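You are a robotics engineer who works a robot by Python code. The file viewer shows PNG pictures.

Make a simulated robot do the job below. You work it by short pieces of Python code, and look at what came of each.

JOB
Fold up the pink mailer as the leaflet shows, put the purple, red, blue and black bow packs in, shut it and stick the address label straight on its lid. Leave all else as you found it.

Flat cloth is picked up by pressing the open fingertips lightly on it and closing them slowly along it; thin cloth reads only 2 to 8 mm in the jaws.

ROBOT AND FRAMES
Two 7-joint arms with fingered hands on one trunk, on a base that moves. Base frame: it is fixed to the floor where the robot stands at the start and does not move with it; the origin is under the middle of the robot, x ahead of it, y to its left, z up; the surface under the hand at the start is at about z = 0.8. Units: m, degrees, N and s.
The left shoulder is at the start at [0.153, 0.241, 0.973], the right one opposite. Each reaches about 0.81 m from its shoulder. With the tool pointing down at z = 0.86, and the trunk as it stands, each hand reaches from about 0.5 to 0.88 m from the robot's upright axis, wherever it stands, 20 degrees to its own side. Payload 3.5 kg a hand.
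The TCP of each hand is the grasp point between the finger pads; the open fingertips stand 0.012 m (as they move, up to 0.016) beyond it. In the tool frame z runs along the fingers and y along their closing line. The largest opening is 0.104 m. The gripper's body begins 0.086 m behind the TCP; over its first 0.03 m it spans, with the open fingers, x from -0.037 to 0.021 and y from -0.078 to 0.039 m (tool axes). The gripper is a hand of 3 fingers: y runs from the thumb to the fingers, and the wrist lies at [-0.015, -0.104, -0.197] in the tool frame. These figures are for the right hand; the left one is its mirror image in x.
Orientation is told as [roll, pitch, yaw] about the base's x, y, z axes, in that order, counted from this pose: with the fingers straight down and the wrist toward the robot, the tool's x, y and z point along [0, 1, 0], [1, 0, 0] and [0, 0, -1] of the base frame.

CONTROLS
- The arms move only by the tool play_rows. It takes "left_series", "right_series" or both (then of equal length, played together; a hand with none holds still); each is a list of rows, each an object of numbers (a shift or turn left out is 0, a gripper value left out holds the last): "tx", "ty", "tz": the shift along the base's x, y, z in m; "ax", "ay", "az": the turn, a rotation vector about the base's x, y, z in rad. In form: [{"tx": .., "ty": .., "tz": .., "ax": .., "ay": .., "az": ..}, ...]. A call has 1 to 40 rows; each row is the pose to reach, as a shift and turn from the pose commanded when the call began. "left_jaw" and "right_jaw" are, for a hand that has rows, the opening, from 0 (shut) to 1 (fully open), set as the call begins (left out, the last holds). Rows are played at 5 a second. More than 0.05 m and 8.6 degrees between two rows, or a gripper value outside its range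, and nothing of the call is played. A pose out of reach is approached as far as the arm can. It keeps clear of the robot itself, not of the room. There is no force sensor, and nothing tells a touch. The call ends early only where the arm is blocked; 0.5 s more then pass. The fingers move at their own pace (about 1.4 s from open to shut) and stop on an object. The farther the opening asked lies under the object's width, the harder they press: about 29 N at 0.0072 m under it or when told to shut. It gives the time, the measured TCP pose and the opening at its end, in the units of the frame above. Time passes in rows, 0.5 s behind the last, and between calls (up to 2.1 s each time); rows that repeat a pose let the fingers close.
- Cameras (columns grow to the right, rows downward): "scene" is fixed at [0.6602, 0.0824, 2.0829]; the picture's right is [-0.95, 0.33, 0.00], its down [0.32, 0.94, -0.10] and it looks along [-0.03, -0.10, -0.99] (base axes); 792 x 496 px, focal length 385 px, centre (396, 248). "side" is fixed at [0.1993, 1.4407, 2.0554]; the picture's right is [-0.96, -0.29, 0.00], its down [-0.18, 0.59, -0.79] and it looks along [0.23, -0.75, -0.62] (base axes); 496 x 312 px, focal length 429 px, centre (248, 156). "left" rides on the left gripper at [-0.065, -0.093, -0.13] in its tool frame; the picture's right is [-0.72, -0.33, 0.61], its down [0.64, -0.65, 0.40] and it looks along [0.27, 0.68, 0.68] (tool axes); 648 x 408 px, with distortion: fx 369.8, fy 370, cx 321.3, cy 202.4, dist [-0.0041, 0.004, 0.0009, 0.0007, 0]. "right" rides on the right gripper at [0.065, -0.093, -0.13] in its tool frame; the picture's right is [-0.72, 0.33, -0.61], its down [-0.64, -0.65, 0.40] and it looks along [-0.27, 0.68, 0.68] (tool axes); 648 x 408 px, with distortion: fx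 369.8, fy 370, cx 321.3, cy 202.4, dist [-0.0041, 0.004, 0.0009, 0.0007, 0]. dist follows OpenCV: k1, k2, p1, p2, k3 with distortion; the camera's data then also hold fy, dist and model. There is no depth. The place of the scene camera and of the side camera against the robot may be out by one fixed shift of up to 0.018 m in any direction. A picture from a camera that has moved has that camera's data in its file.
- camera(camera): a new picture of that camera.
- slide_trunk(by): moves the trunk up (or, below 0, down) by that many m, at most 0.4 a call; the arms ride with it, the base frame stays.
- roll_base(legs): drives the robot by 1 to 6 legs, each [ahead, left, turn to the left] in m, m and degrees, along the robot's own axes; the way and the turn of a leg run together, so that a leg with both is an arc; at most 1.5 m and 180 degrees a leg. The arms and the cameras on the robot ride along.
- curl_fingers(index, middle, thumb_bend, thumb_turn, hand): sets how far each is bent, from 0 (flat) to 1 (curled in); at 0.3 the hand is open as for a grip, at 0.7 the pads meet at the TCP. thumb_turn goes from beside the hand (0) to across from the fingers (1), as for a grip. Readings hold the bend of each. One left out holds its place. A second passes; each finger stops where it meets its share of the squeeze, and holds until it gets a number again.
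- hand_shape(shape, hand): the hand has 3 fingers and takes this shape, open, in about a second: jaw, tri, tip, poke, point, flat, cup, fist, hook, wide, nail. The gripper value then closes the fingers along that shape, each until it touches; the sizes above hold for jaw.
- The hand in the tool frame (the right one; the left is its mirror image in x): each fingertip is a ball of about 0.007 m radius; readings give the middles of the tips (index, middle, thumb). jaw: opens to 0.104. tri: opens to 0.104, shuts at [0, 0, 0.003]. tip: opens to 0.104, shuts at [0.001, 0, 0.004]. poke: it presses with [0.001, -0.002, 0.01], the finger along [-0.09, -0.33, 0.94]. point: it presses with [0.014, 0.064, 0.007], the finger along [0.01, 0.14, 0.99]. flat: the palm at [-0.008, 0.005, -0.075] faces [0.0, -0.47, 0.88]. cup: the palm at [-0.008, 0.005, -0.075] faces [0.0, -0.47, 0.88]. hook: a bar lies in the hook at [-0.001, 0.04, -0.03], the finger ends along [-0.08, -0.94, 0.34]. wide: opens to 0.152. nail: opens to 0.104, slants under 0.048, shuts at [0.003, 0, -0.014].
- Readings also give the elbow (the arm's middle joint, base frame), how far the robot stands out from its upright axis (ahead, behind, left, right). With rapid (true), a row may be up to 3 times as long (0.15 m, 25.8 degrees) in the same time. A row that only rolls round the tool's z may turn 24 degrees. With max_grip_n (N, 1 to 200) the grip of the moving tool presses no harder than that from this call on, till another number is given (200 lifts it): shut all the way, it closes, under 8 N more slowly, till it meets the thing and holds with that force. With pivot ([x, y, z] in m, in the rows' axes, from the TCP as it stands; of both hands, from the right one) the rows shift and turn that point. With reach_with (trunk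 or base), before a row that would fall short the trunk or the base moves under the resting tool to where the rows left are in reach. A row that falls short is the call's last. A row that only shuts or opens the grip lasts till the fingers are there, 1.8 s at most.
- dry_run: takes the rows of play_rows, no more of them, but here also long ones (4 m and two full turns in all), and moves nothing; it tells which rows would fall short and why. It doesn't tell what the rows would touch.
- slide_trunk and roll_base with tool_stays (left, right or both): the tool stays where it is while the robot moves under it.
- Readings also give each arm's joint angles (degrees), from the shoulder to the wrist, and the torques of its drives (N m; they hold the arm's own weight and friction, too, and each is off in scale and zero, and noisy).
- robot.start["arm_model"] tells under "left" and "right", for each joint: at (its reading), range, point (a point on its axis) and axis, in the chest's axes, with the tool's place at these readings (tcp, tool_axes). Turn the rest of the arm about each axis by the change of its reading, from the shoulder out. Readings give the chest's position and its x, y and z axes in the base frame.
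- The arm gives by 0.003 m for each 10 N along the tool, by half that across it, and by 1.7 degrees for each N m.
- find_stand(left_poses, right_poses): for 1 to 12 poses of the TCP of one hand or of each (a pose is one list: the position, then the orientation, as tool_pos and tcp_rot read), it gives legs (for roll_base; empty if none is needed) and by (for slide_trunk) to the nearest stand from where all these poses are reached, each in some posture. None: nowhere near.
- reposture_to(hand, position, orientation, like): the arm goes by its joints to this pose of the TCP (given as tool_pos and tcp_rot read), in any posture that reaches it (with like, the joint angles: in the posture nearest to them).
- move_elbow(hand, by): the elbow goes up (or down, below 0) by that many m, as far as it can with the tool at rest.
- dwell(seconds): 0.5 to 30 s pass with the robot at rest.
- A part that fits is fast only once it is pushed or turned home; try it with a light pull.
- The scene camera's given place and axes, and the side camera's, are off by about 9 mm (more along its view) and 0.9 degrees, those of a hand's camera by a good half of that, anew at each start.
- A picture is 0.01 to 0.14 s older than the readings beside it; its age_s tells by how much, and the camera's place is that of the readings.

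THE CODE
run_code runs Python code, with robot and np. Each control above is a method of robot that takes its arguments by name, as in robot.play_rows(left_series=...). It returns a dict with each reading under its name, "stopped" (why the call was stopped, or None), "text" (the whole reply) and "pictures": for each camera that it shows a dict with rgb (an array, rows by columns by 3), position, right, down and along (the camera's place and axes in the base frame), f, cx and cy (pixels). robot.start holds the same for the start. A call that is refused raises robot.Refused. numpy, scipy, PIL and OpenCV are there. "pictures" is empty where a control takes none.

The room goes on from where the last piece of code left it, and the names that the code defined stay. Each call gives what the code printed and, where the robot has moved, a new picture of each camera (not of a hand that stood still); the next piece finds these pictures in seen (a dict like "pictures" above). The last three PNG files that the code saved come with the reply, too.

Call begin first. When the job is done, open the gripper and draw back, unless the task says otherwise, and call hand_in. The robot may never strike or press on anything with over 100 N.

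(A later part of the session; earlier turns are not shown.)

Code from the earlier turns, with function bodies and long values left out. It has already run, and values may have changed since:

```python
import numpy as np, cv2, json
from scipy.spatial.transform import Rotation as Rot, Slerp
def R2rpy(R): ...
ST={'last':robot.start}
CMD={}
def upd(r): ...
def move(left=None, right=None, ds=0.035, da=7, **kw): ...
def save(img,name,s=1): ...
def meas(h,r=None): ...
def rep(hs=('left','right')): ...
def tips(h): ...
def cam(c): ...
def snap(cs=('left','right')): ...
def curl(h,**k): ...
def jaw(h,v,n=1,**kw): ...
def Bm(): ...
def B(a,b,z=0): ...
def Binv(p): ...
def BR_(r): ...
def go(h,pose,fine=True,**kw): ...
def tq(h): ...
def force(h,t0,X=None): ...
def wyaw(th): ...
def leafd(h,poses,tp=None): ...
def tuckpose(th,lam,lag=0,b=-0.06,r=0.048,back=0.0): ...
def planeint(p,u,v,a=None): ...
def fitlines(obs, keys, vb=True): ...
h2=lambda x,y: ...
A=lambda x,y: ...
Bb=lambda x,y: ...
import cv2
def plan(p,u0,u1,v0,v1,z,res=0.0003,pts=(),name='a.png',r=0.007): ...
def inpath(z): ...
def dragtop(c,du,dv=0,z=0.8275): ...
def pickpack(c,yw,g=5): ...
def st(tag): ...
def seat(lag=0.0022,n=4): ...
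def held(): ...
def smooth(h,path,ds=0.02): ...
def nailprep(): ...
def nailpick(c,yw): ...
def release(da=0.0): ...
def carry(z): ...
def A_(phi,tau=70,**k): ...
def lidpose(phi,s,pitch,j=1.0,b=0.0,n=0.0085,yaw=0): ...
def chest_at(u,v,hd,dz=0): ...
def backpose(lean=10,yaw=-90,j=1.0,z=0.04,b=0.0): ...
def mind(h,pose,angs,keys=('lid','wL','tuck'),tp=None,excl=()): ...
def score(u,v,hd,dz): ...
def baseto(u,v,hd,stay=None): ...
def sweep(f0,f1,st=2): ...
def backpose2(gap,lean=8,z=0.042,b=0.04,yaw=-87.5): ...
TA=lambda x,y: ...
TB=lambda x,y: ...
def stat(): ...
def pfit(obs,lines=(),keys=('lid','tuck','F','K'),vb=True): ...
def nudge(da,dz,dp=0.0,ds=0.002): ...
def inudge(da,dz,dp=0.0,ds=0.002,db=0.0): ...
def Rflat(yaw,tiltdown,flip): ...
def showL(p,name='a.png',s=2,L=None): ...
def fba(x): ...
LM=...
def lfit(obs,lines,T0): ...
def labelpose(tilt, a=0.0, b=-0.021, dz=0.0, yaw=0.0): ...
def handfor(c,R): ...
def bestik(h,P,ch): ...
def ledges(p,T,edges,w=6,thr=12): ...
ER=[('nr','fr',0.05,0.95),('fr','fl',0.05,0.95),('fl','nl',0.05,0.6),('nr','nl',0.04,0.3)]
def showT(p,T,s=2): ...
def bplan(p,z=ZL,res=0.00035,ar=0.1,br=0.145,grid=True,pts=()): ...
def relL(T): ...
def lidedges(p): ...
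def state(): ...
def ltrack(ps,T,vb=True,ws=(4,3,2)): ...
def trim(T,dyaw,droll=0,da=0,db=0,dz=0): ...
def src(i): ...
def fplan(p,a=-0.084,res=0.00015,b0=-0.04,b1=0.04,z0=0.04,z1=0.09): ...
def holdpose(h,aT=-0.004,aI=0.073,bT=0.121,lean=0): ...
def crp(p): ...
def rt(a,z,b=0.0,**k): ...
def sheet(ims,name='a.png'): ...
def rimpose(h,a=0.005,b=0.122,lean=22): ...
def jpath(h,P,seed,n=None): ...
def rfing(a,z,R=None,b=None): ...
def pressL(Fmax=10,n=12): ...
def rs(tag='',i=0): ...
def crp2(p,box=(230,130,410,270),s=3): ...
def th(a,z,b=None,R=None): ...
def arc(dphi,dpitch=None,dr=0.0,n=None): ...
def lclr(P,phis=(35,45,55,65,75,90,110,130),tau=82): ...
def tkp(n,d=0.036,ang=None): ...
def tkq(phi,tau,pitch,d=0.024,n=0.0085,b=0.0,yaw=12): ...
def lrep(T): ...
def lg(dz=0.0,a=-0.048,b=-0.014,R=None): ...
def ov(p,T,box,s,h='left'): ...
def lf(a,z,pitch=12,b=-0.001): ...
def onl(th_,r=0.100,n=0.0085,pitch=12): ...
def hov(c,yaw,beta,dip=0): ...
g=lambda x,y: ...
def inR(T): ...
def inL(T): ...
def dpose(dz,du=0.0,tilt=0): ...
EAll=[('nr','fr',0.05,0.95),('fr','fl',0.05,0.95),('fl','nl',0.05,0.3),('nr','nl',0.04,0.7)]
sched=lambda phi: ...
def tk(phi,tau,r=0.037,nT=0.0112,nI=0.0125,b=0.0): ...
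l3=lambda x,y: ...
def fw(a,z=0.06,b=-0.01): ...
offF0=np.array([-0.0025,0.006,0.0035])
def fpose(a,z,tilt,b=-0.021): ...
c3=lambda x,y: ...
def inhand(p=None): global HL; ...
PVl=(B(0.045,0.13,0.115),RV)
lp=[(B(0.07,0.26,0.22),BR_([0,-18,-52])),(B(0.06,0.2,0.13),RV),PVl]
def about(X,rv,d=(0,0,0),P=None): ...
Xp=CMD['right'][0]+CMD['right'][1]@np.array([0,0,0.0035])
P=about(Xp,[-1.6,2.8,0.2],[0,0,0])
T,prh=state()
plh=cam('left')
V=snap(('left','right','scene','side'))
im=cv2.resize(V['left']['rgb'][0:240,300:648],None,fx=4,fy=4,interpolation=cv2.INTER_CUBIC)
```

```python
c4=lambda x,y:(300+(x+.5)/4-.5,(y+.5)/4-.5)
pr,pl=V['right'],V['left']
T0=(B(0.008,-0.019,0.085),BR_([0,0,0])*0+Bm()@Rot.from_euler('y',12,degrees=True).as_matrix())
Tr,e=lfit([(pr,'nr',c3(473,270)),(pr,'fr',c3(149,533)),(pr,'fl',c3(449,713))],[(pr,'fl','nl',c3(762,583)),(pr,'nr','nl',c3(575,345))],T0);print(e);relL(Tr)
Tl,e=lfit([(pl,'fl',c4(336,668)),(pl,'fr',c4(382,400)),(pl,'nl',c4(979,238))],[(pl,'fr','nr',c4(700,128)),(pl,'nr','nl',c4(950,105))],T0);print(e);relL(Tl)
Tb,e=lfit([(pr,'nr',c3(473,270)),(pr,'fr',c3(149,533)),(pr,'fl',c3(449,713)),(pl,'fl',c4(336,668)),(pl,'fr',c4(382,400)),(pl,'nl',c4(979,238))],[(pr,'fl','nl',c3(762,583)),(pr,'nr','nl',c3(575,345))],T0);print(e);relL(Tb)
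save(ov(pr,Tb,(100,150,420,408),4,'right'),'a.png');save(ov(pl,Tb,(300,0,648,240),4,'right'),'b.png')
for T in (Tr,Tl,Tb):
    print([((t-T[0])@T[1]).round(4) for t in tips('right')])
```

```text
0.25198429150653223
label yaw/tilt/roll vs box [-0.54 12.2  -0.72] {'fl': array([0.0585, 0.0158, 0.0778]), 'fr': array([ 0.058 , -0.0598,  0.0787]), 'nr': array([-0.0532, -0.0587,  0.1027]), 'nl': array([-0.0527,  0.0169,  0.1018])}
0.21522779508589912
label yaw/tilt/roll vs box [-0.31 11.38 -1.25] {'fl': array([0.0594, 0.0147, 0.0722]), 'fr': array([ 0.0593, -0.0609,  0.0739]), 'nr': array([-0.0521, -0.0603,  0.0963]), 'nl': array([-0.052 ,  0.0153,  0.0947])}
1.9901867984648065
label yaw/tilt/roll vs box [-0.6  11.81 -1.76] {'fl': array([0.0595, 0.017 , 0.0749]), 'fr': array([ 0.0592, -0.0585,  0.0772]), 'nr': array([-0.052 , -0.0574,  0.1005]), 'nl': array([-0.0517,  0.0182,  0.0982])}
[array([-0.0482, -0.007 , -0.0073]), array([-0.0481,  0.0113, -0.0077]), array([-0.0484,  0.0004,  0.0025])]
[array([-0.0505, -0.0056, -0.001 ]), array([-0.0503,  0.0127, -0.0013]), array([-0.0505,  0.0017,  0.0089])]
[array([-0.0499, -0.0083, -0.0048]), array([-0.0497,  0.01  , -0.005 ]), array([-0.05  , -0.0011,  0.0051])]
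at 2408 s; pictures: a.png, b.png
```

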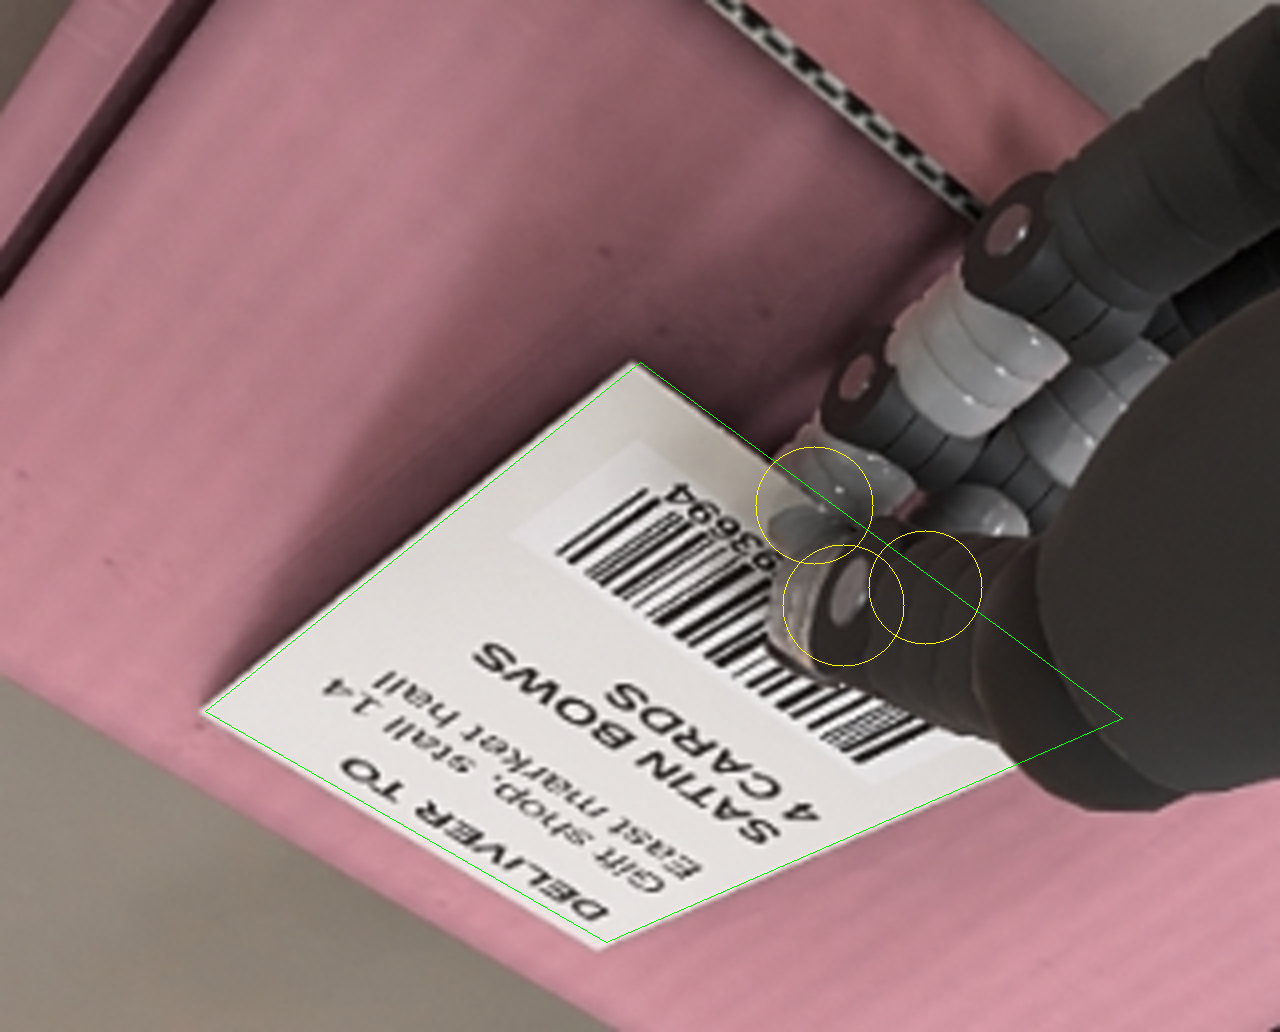

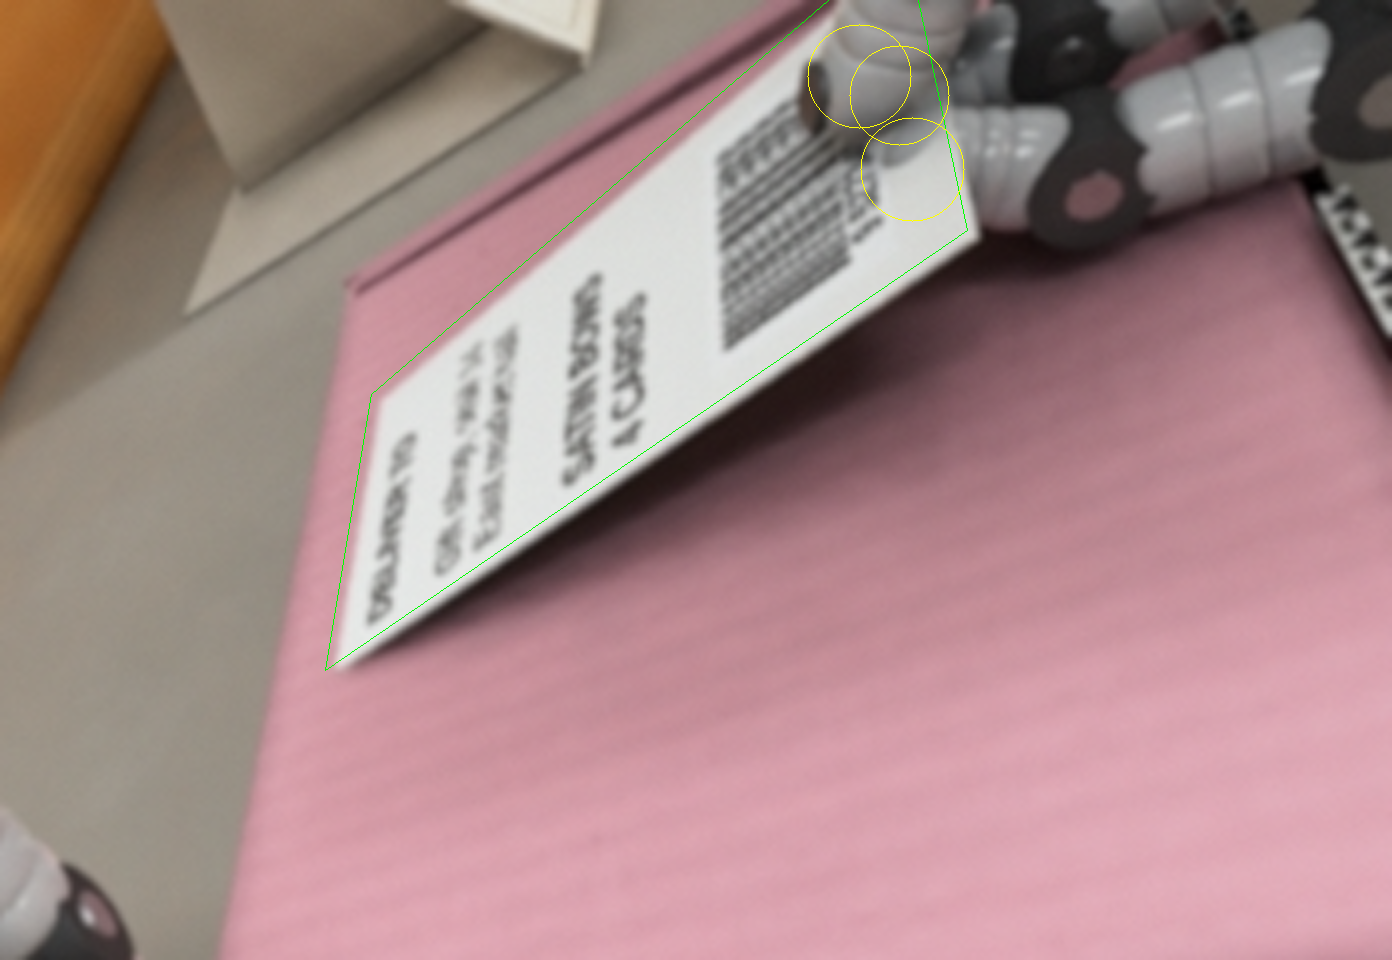

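```python
TL=Tb
def tb(h='right'): print([Binv(t).round(4).tolist() for t in tips(h)], ST['last'].get(h+'_bend',''))
def look2(name='a.png'):
    global V
    V=snap(('left','right'))
    a=cv2.resize(V['left']['rgb'][0:240,340:648],None,fx=2.5,fy=2.5,interpolation=cv2.INTER_CUBIC)
    b=bplan(V['right']);b=np.vstack([b,np.zeros((a.shape[0]-b.shape[0],b.shape[1],3),np.uint8)])
    save(np.hstack([a,b]),name)
print([k for k in ST['last'].keys()])
for g in (7,4,2):
    jaw('right',0,3,max_grip_n=g);tb()
look2()
```

```text
['stopped', 'text', 'time', 'left_tool_pos', 'left_tcp_rot', 'left_finger_gap', 'left_shape', 'left_bend', 'left_fingertips', 'left_joint angles', 'left_joint torques', 'left_elbow', 'right_tool_pos', 'right_tcp_rot', 'right_finger_gap', 'right_shape', 'right_bend', 'right_fingertips', 'right_joint angles', 'right_joint torques', 'right_elbow', "left joints allow a turn about the tool's z of", 'trunk travel left (down, up)', 'robot x, y, heading', 'stands out', 'chest position', 'chest axes', 'pictures']
[[-0.046, -0.0265, 0.0932], [-0.046, -0.01, 0.0928], [-0.0427, -0.0213, 0.1037]] [0.71, 0.71, 0.7, 1.0]
[[-0.0466, -0.0262, 0.0922], [-0.046, -0.01, 0.0927], [-0.0427, -0.0213, 0.1036]] [0.7, 0.7, 0.7, 1.0]
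[[-0.0467, -0.0262, 0.0922], [-0.0461, -0.01, 0.0927], [-0.0428, -0.0214, 0.1036]] [0.7, 0.71, 0.7, 1.0]
at 2410 s; pictures: scene, side, a.png
```

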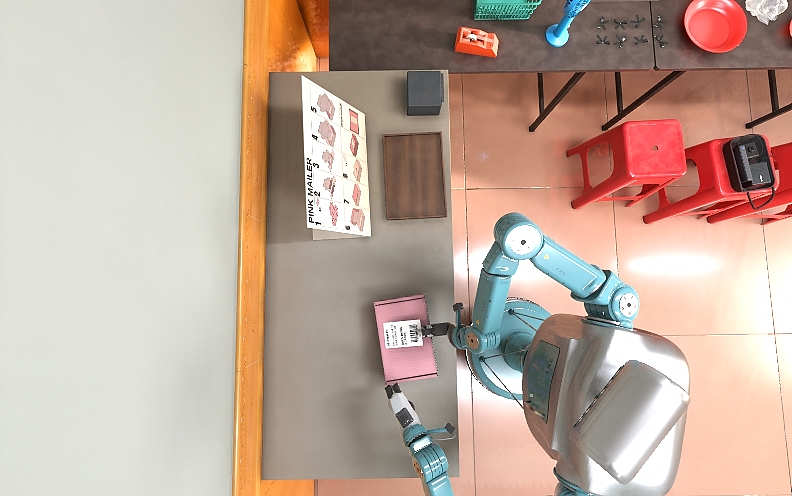

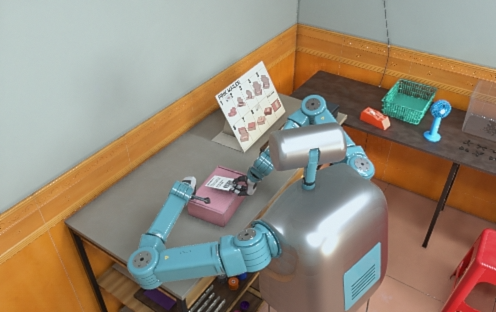

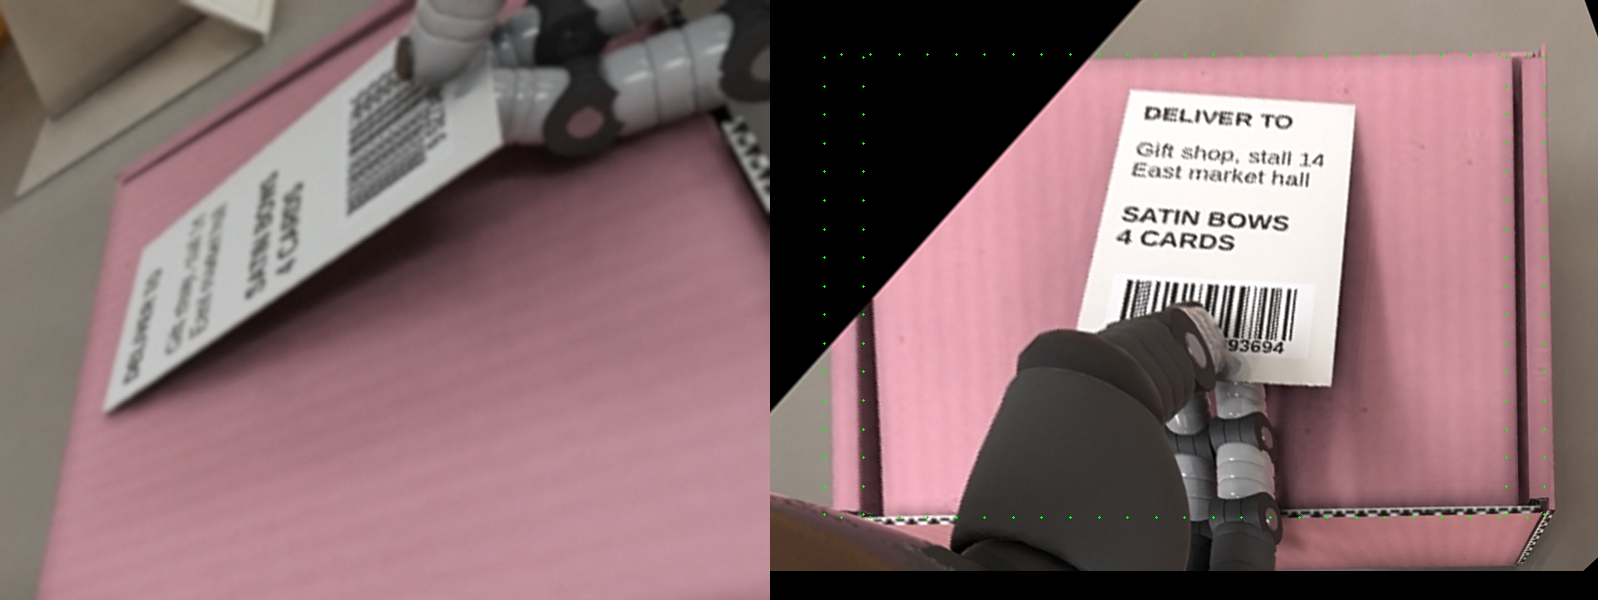

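```python
print(ER,EAll)
save(cv2.resize(V['right']['rgb'][200:408,120:400],None,fx=4,fy=4,interpolation=cv2.INTER_CUBIC),'a.png')
save(cv2.resize(V['left']['rgb'][0:200,350:600],None,fx=4,fy=4,interpolation=cv2.INTER_CUBIC),'b.png')
```

```text
[('nr', 'fr', 0.05, 0.95), ('fr', 'fl', 0.05, 0.95), ('fl', 'nl', 0.05, 0.6), ('nr', 'nl', 0.04, 0.3)] [('nr', 'fr', 0.05, 0.95), ('fr', 'fl', 0.05, 0.95), ('fl', 'nl', 0.05, 0.3), ('nr', 'nl', 0.04, 0.7)]
at 2410 s; pictures: a.png, b.png
```

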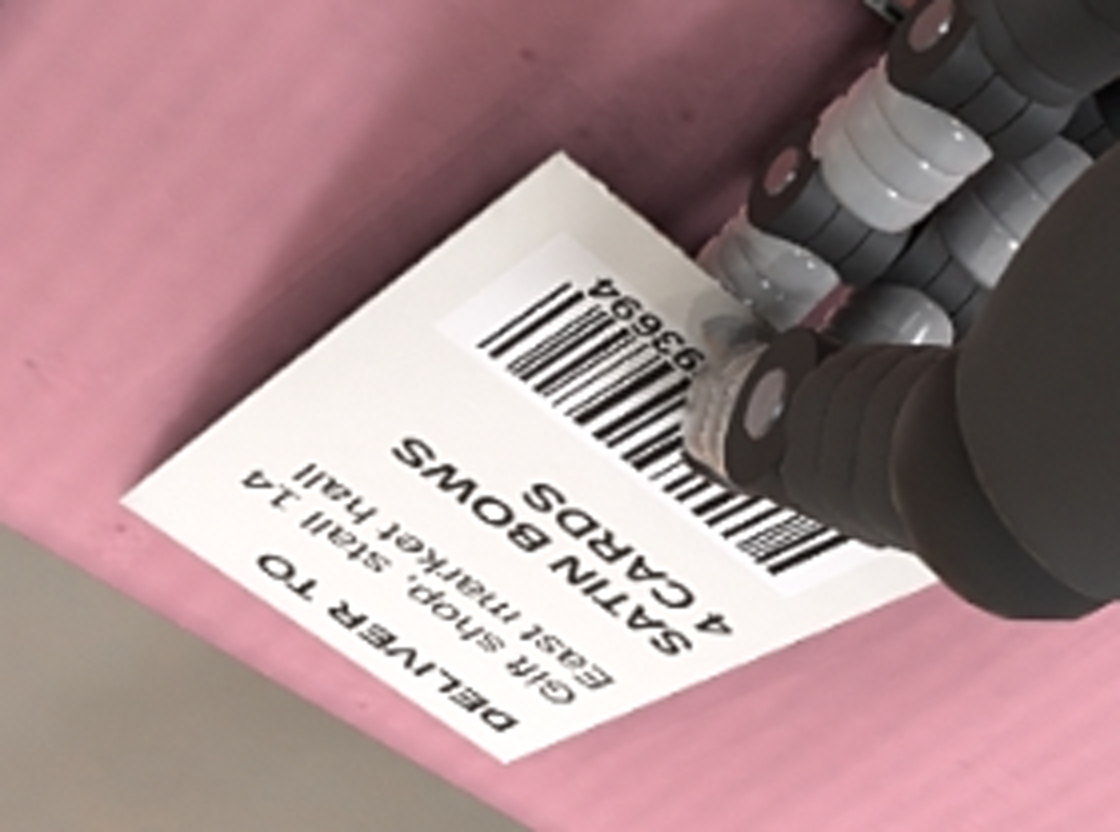

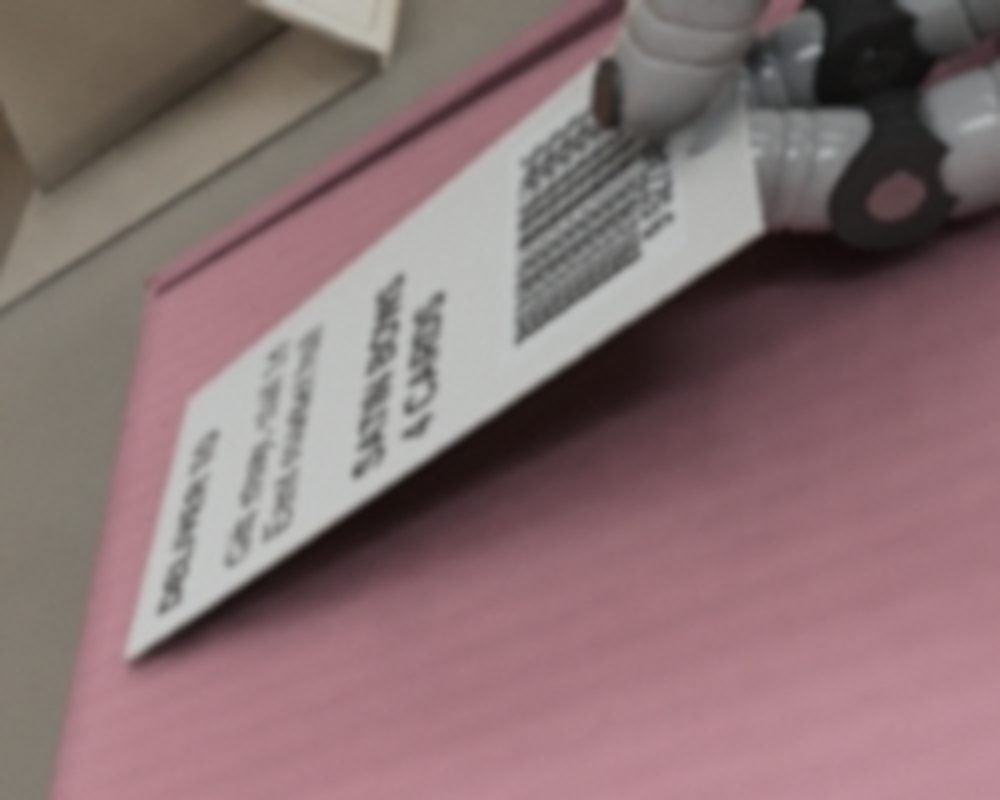

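```python
cr=lambda x,y:(120+(x+.5)/4-.5,200+(y+.5)/4-.5)
cl=lambda x,y:(350+(x+.5)/4-.5,(y+.5)/4-.5)
pr,pl=V['right'],V['left']
Tr,e=lfit([(pr,'nr',cr(561,149)),(pr,'fr',cr(118,499)),(pr,'fl',cr(506,765))],[(pr,'fl','nl',cr(930,583)),(pr,'nr','nl',cr(690,256))],TL);print(e);relL(Tr)
Tl,e=lfit([(pl,'fl',cl(125,661)),(pl,'fr',cl(190,396)),(pl,'nl',cl(765,229))],[(pl,'fr','nr',cl(590,62)),(pl,'nr','nl',cl(748,110))],TL);print(e);relL(Tl)
EL=[('nl','fl',0.05,0.95),('fr','fl',0.05,0.95),('fr','nr',0.05,0.7),('nl','nr',0.04,0.25)]
Tr2,_=ltrack([(pr,ER)],Tr);relL(Tr2)
Tl2,_=ltrack([(pl,EL)],Tl);relL(Tl2)
print(lidedges(pr))
```

```text
0.19456588131410144
label yaw/tilt/roll vs box [-1.21 11.32  1.95] {'fl': array([0.0613, 0.0152, 0.0786]), 'fr': array([ 0.0592, -0.0604,  0.0761]), 'nr': array([-0.0522, -0.058 ,  0.0984]), 'nl': array([-0.0501,  0.0175,  0.1009])}
0.10363068987033074
label yaw/tilt/roll vs box [-1.47 11.71  1.2 ] {'fl': array([0.0598, 0.0148, 0.0751]), 'fr': array([ 0.0575, -0.0608,  0.0735]), 'nr': array([-0.0538, -0.058 ,  0.0966]), 'nl': array([-0.0515,  0.0176,  0.0981])}
label n 56 rms 0.10
label yaw/tilt/roll vs box [-1.28 11.43  1.84] {'fl': array([0.0614, 0.015 , 0.0786]), 'fr': array([ 0.0592, -0.0606,  0.0762]), 'nr': array([-0.0522, -0.0581,  0.0987]), 'nl': array([-0.0501,  0.0175,  0.1011])}
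label n 54 rms 0.11
label yaw/tilt/roll vs box [-1.4  11.79  1.38] {'fl': array([0.0598, 0.0166, 0.0758]), 'fr': array([ 0.0575, -0.0589,  0.074 ]), 'nr': array([-0.0537, -0.0562,  0.0972]), 'nl': array([-0.0515,  0.0194,  0.099 ])}
{'bR': np.float64(-0.11562214954466093), 'yaw': np.float64(0.7134885051193773), 'aB': np.float64(0.08155045407612035), 'aF': np.float64(-0.07854501536777189)}
at 2410 s; pictures: none, as the robot has not moved
```

```python
TR_,TL_=Tr2,Tl2
def trk(name='a.png',ws=(5,3,2)):
    global TR_,TL_
    look2(name)
    TR_,_=ltrack([(V['right'],ER)],TR_,ws=ws);relL(TR_)
    TL_,_=ltrack([(V['left'],EL)],TL_,ws=ws);relL(TL_)
    try: print({k:round(float(v),4) for k,v in lidedges(V['right']).items()})
    except Exception as e: print(e)
    tb()
Xf=B(0.059,-0.022,0.074)
move(right=[about(Xf,[0,0.3*k,0.6*k]) for k in (1,2,3)])
trk()
```

```text
label n 56 rms 0.10
label yaw/tilt/roll vs box [ 1.34 12.65  0.52] {'fl': array([0.0592, 0.0152, 0.078 ]), 'fr': array([ 0.0608, -0.0603,  0.0773]), 'nr': array([-0.0501, -0.0629,  0.1022]), 'nl': array([-0.0518,  0.0127,  0.1029])}
label n 55 rms 0.14
label yaw/tilt/roll vs box [ 1.2  13.08  0.14] {'fl': array([0.0583, 0.0184, 0.0741]), 'fr': array([ 0.0599, -0.0572,  0.0739]), 'nr': array([-0.0509, -0.0595,  0.0996]), 'nl': array([-0.0524,  0.0161,  0.0998])}
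{'bR': -0.1184, 'yaw': 0.2754, 'aB': 0.0828, 'aF': -0.0785}
[[-0.0454, -0.0298, 0.0911], [-0.0453, -0.0136, 0.0917], [-0.042, -0.0242, 0.1038]] [0.7, 0.7, 0.7, 1.0]
at 2411 s; pictures: scene, right, side, a.png
```

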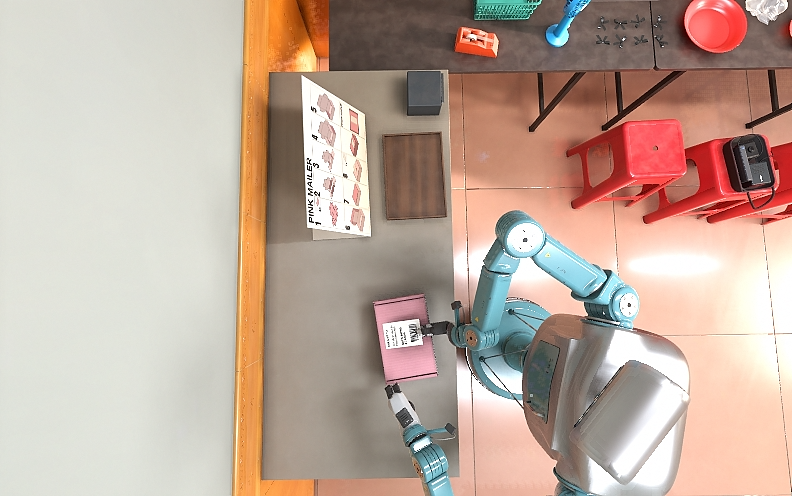

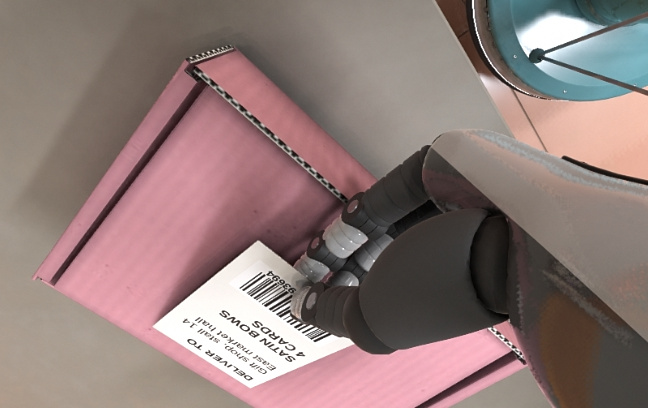

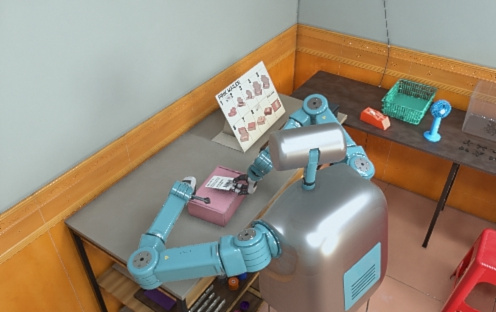

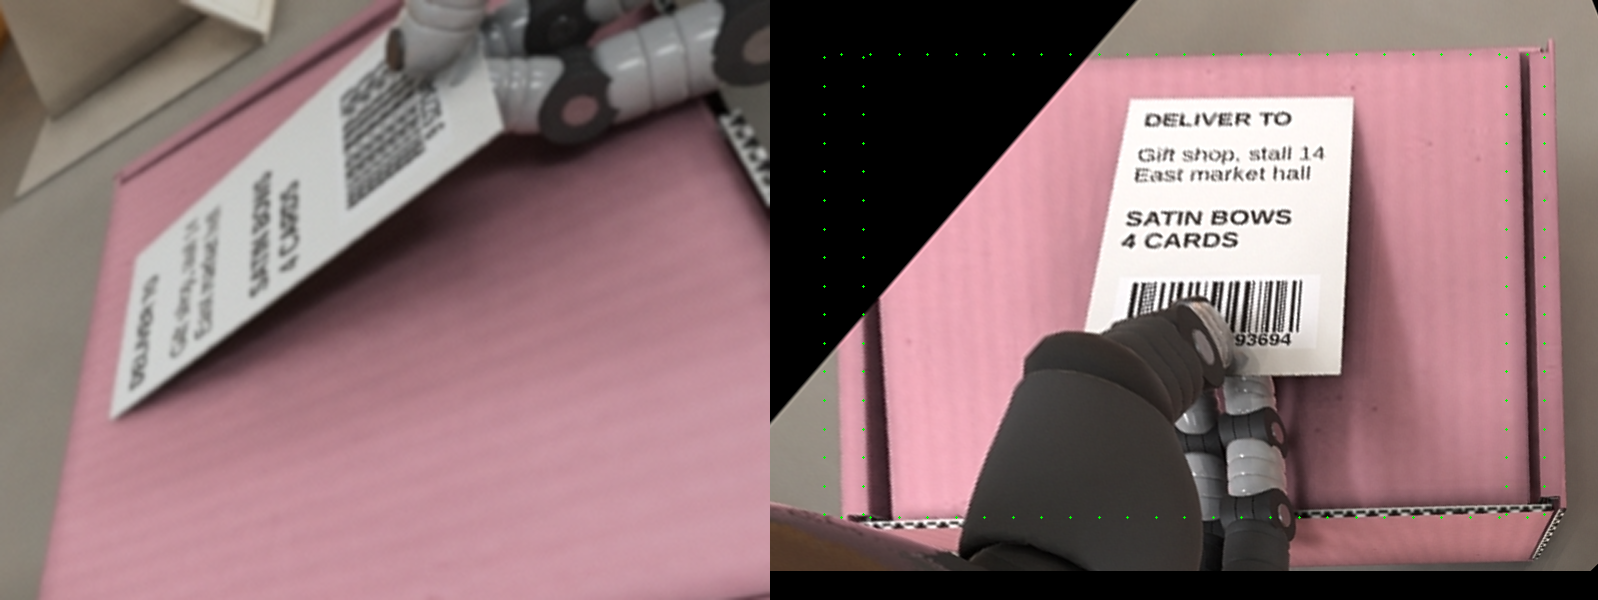

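```python
r=curl('right',thumb_bend=0.63);print(r['stopped'])
trk()
```

```text
None
label n 56 rms 0.09
label yaw/tilt/roll vs box [ 1.46 12.87 -0.59] {'fl': array([0.0616, 0.0159, 0.0783]), 'fr': array([ 0.0637, -0.0597,  0.079 ]), 'nr': array([-0.0471, -0.0625,  0.1044]), 'nl': array([-0.0492,  0.013 ,  0.1036])}
label n 54 rms 0.11
label yaw/tilt/roll vs box [ 1.48 13.33 -1.04] {'fl': array([0.059 , 0.0176, 0.0734]), 'fr': array([ 0.0612, -0.0579,  0.0747]), 'nr': array([-0.0494, -0.0608,  0.1009]), 'nl': array([-0.0516,  0.0148,  0.0996])}
{'bR': -0.1178, 'yaw': 0.9888, 'aB': 0.0855, 'aF': -0.0764}
[[-0.0451, -0.0315, 0.0901], [-0.0463, -0.0132, 0.0907], [-0.0405, -0.026, 0.1056]] [0.7, 0.7, 0.69, 1.0]
at 2412 s; pictures: scene, side, a.png
```

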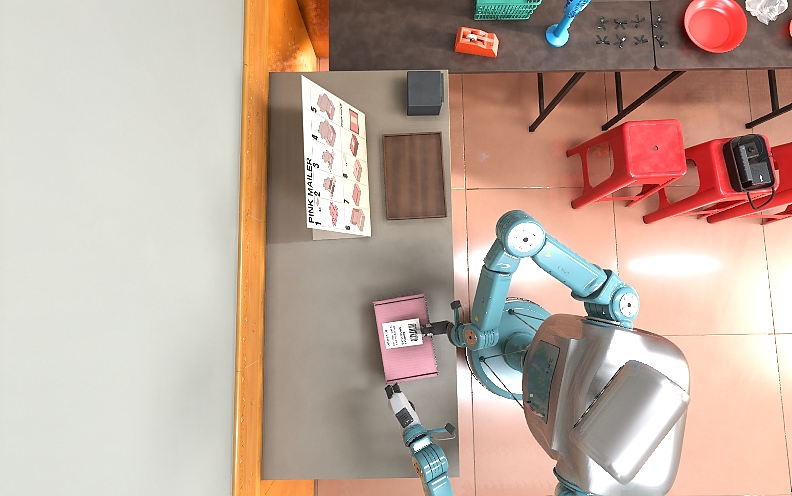

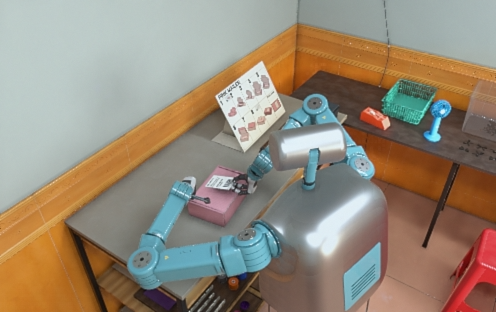

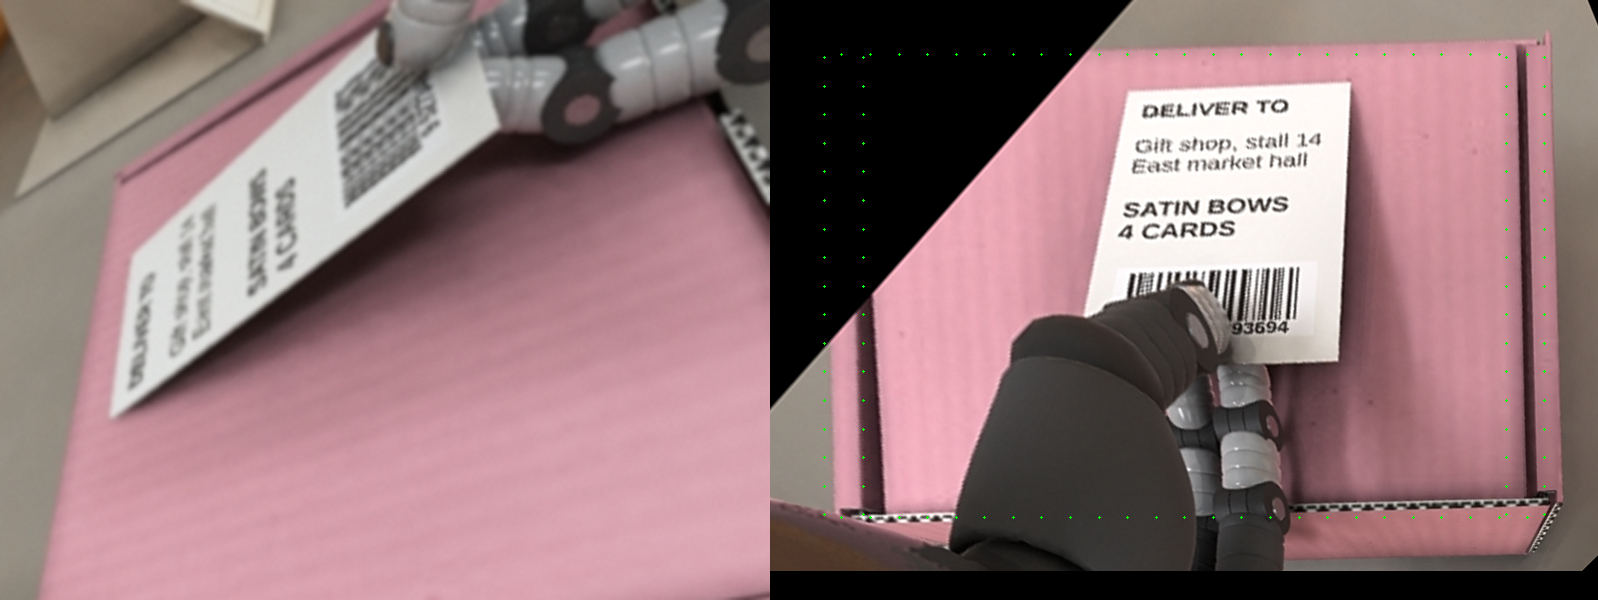

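```python
r=curl('right',thumb_bend=0.55);print(r['stopped']);tb()
upd(robot.dwell(seconds=1.0))
trk()
```

```text
None
[[-0.0451, -0.0316, 0.0901], [-0.0459, -0.014, 0.0919], [-0.039, -0.0238, 0.1085]] [0.7, 0.7, 0.67, 1.0]
label n 56 rms 0.09
label yaw/tilt/roll vs box [ 1.5  13.26  0.06] {'fl': array([0.0613, 0.0159, 0.0784]), 'fr': array([ 0.0633, -0.0597,  0.0783]), 'nr': array([-0.0474, -0.0626,  0.1043]), 'nl': array([-0.0493,  0.013 ,  0.1044])}
label n 55 rms 0.12
label yaw/tilt/roll vs box [ 1.43 13.69 -0.38] {'fl': array([0.0587, 0.0178, 0.0736]), 'fr': array([ 0.0607, -0.0578,  0.0741]), 'nr': array([-0.0497, -0.0605,  0.101 ]), 'nl': array([-0.0517,  0.015 ,  0.1005])}
{'bR': -0.1177, 'yaw': 1.0336, 'aB': 0.0855, 'aF': -0.0764}
[[-0.0451, -0.0316, 0.0901], [-0.0459, -0.014, 0.0919], [-0.0367, -0.0241, 0.1144]] [0.7, 0.7, 0.62, 1.0]
at 2414 s; pictures: scene, right, side, a.png
```

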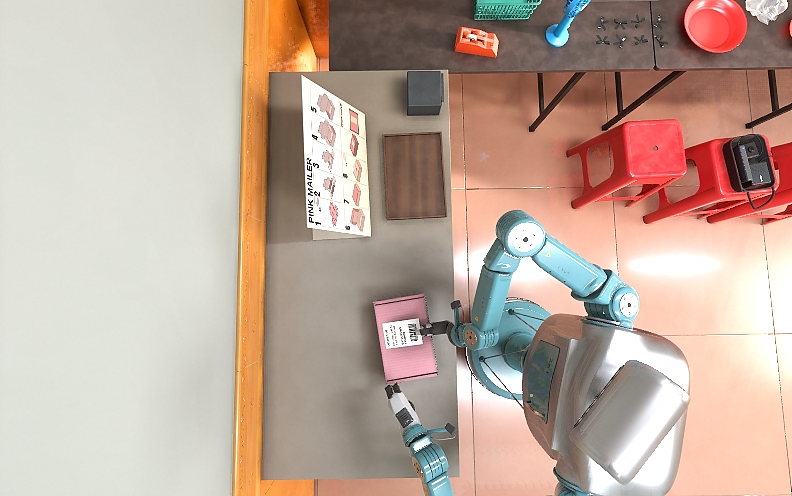

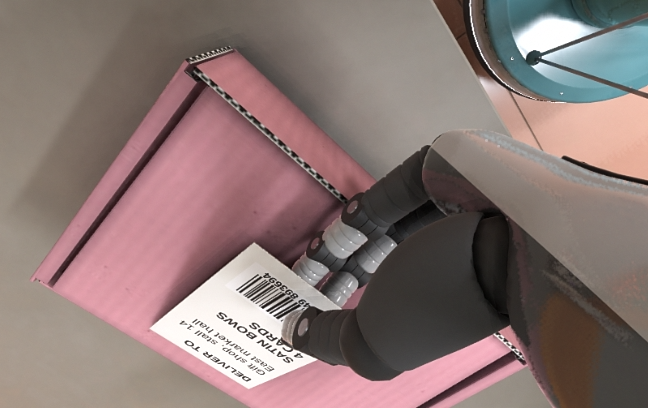

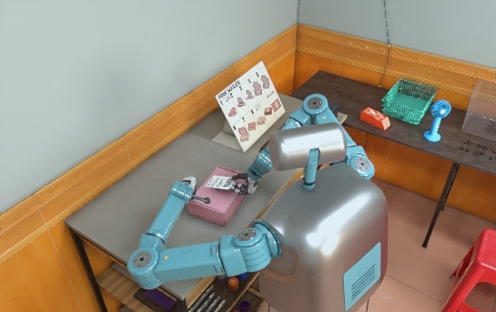

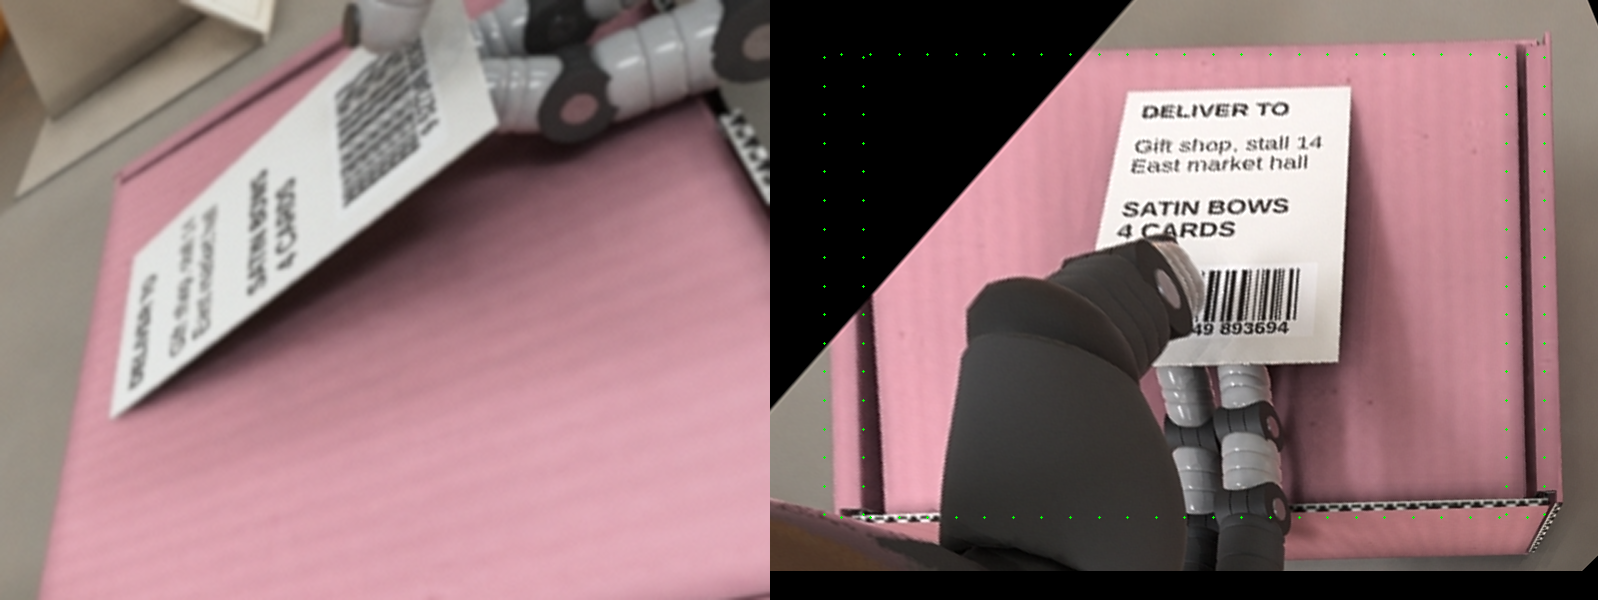

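```python
r=curl('right',thumb_bend=0.2);upd(robot.dwell(seconds=8.0));tb()
def fc(): # commanded mid fingertip
    p,R=CMD['right'];return p+R@FO
FO=np.mean(np.array(ST['last']['right_fingertips'])[:2],axis=0);print(FO,Binv(fc()))
def rollstep(dp,da,dz,n=3,db=0):
    P=CMD['right'];X=fc();move(right=[about(X,[0,dp*k/n,0],np.array([da,db,dz])*k/n,P) for k in range(1,n+1)])
    print('tilt',R2rpy(CMD['right'][1]).round(1),'cmd',Binv(fc()).round(4))
rollstep(10,-0.003,-0.002,4)
trk()
```

```text
[[-0.0451, -0.0316, 0.0901], [-0.0459, -0.014, 0.0919], [-0.0246, -0.0178, 0.1531]] [0.7, 0.7, 0.35, 1.0]
[-0.002   0.0053  0.0041] [-0.0455 -0.0232  0.0914]
tilt [  -2.1   57.6 -173. ] cmd [-0.0485 -0.0232  0.0894]
label n 47 rms 0.13
label yaw/tilt/roll vs box [ 1.62 12.24  0.04] {'fl': array([0.0605, 0.0155, 0.0779]), 'fr': array([ 0.0626, -0.06  ,  0.0778]), 'nr': array([-0.0485, -0.0632,  0.102 ]), 'nl': array([-0.0506,  0.0124,  0.102 ])}
label n 56 rms 0.15
label yaw/tilt/roll vs box [ 1.69 12.55 -0.4 ] {'fl': array([0.0586, 0.0174, 0.0733]), 'fr': array([ 0.0609, -0.0582,  0.0739]), 'nr': array([-0.05  , -0.0614,  0.0986]), 'nl': array([-0.0523,  0.0141,  0.098 ])}
{'bR': -0.1179, 'yaw': 0.9196, 'aB': 0.0836, 'aF': -0.0778}
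[[-0.0477, -0.0336, 0.0898], [-0.0482, -0.0161, 0.0916], [-0.0169, -0.0194, 0.1483]] [0.7, 0.7, 0.35, 1.0]
at 2425 s; pictures: scene, right, side, a.png
```

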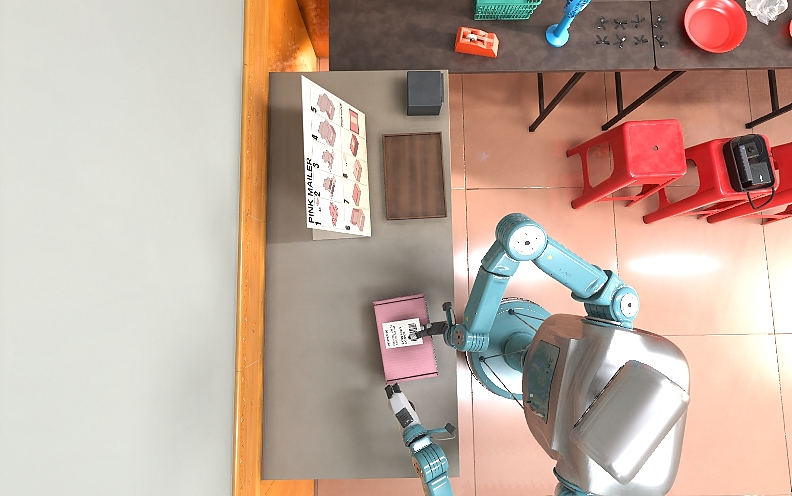

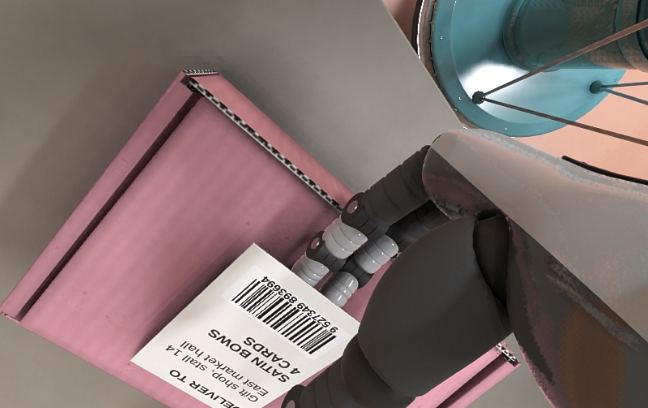

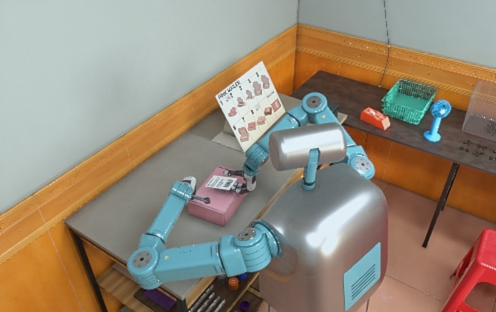

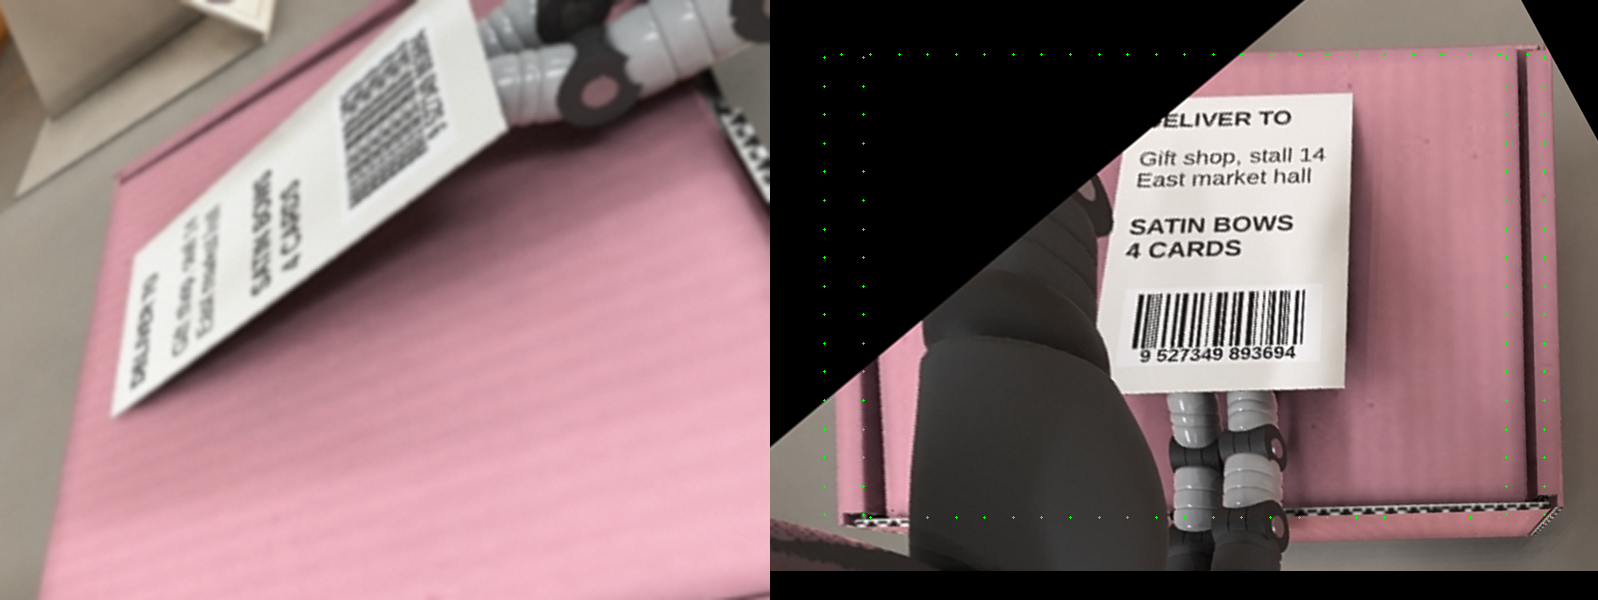

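```python
ER0=ER;ER=[('nr','fr',0.05,0.95),('fr','fl',0.05,0.5),('fl','nl',0.3,0.7),('nr','nl',0.04,0.9)]
EL=[('nl','fl',0.05,0.95),('fr','fl',0.05,0.95),('fr','nr',0.05,0.8),('nl','nr',0.04,0.6)]
q0=tq('right')
rollstep(12,-0.0025,-0.004,5)
print(force('right',q0,tips('right')[0]).round(1))
trk(ws=(7,4,3,2))
```

```text
tilt [  -1.8   45.6 -172.8] cmd [-0.051  -0.0232  0.0854]
[ 0.6  0.1 -1.6]
label n 27 rms 0.11
label yaw/tilt/roll vs box [ 1.9  11.89  1.09] {'fl': array([0.0604, 0.0148, 0.0787]), 'fr': array([ 0.0626, -0.0607,  0.0773]), 'nr': array([-0.0486, -0.0644,  0.1007]), 'nl': array([-0.0508,  0.0112,  0.1021])}
label n 56 rms 0.14
label yaw/tilt/roll vs box [ 1.72 10.06 -0.4 ] {'fl': array([0.0589, 0.0168, 0.0733]), 'fr': array([ 0.0613, -0.0587,  0.0738]), 'nr': array([-0.0506, -0.0621,  0.0937]), 'nl': array([-0.053 ,  0.0135,  0.0931])}
{'bR': -0.1181, 'yaw': 0.3541, 'aB': 0.083, 'aF': -0.0773}
[[-0.0495, -0.0344, 0.0844], [-0.0496, -0.0168, 0.0863], [-0.007, -0.0202, 0.1352]] [0.7, 0.7, 0.35, 1.0]
at 2426 s; pictures: scene, right, side, a.png
```

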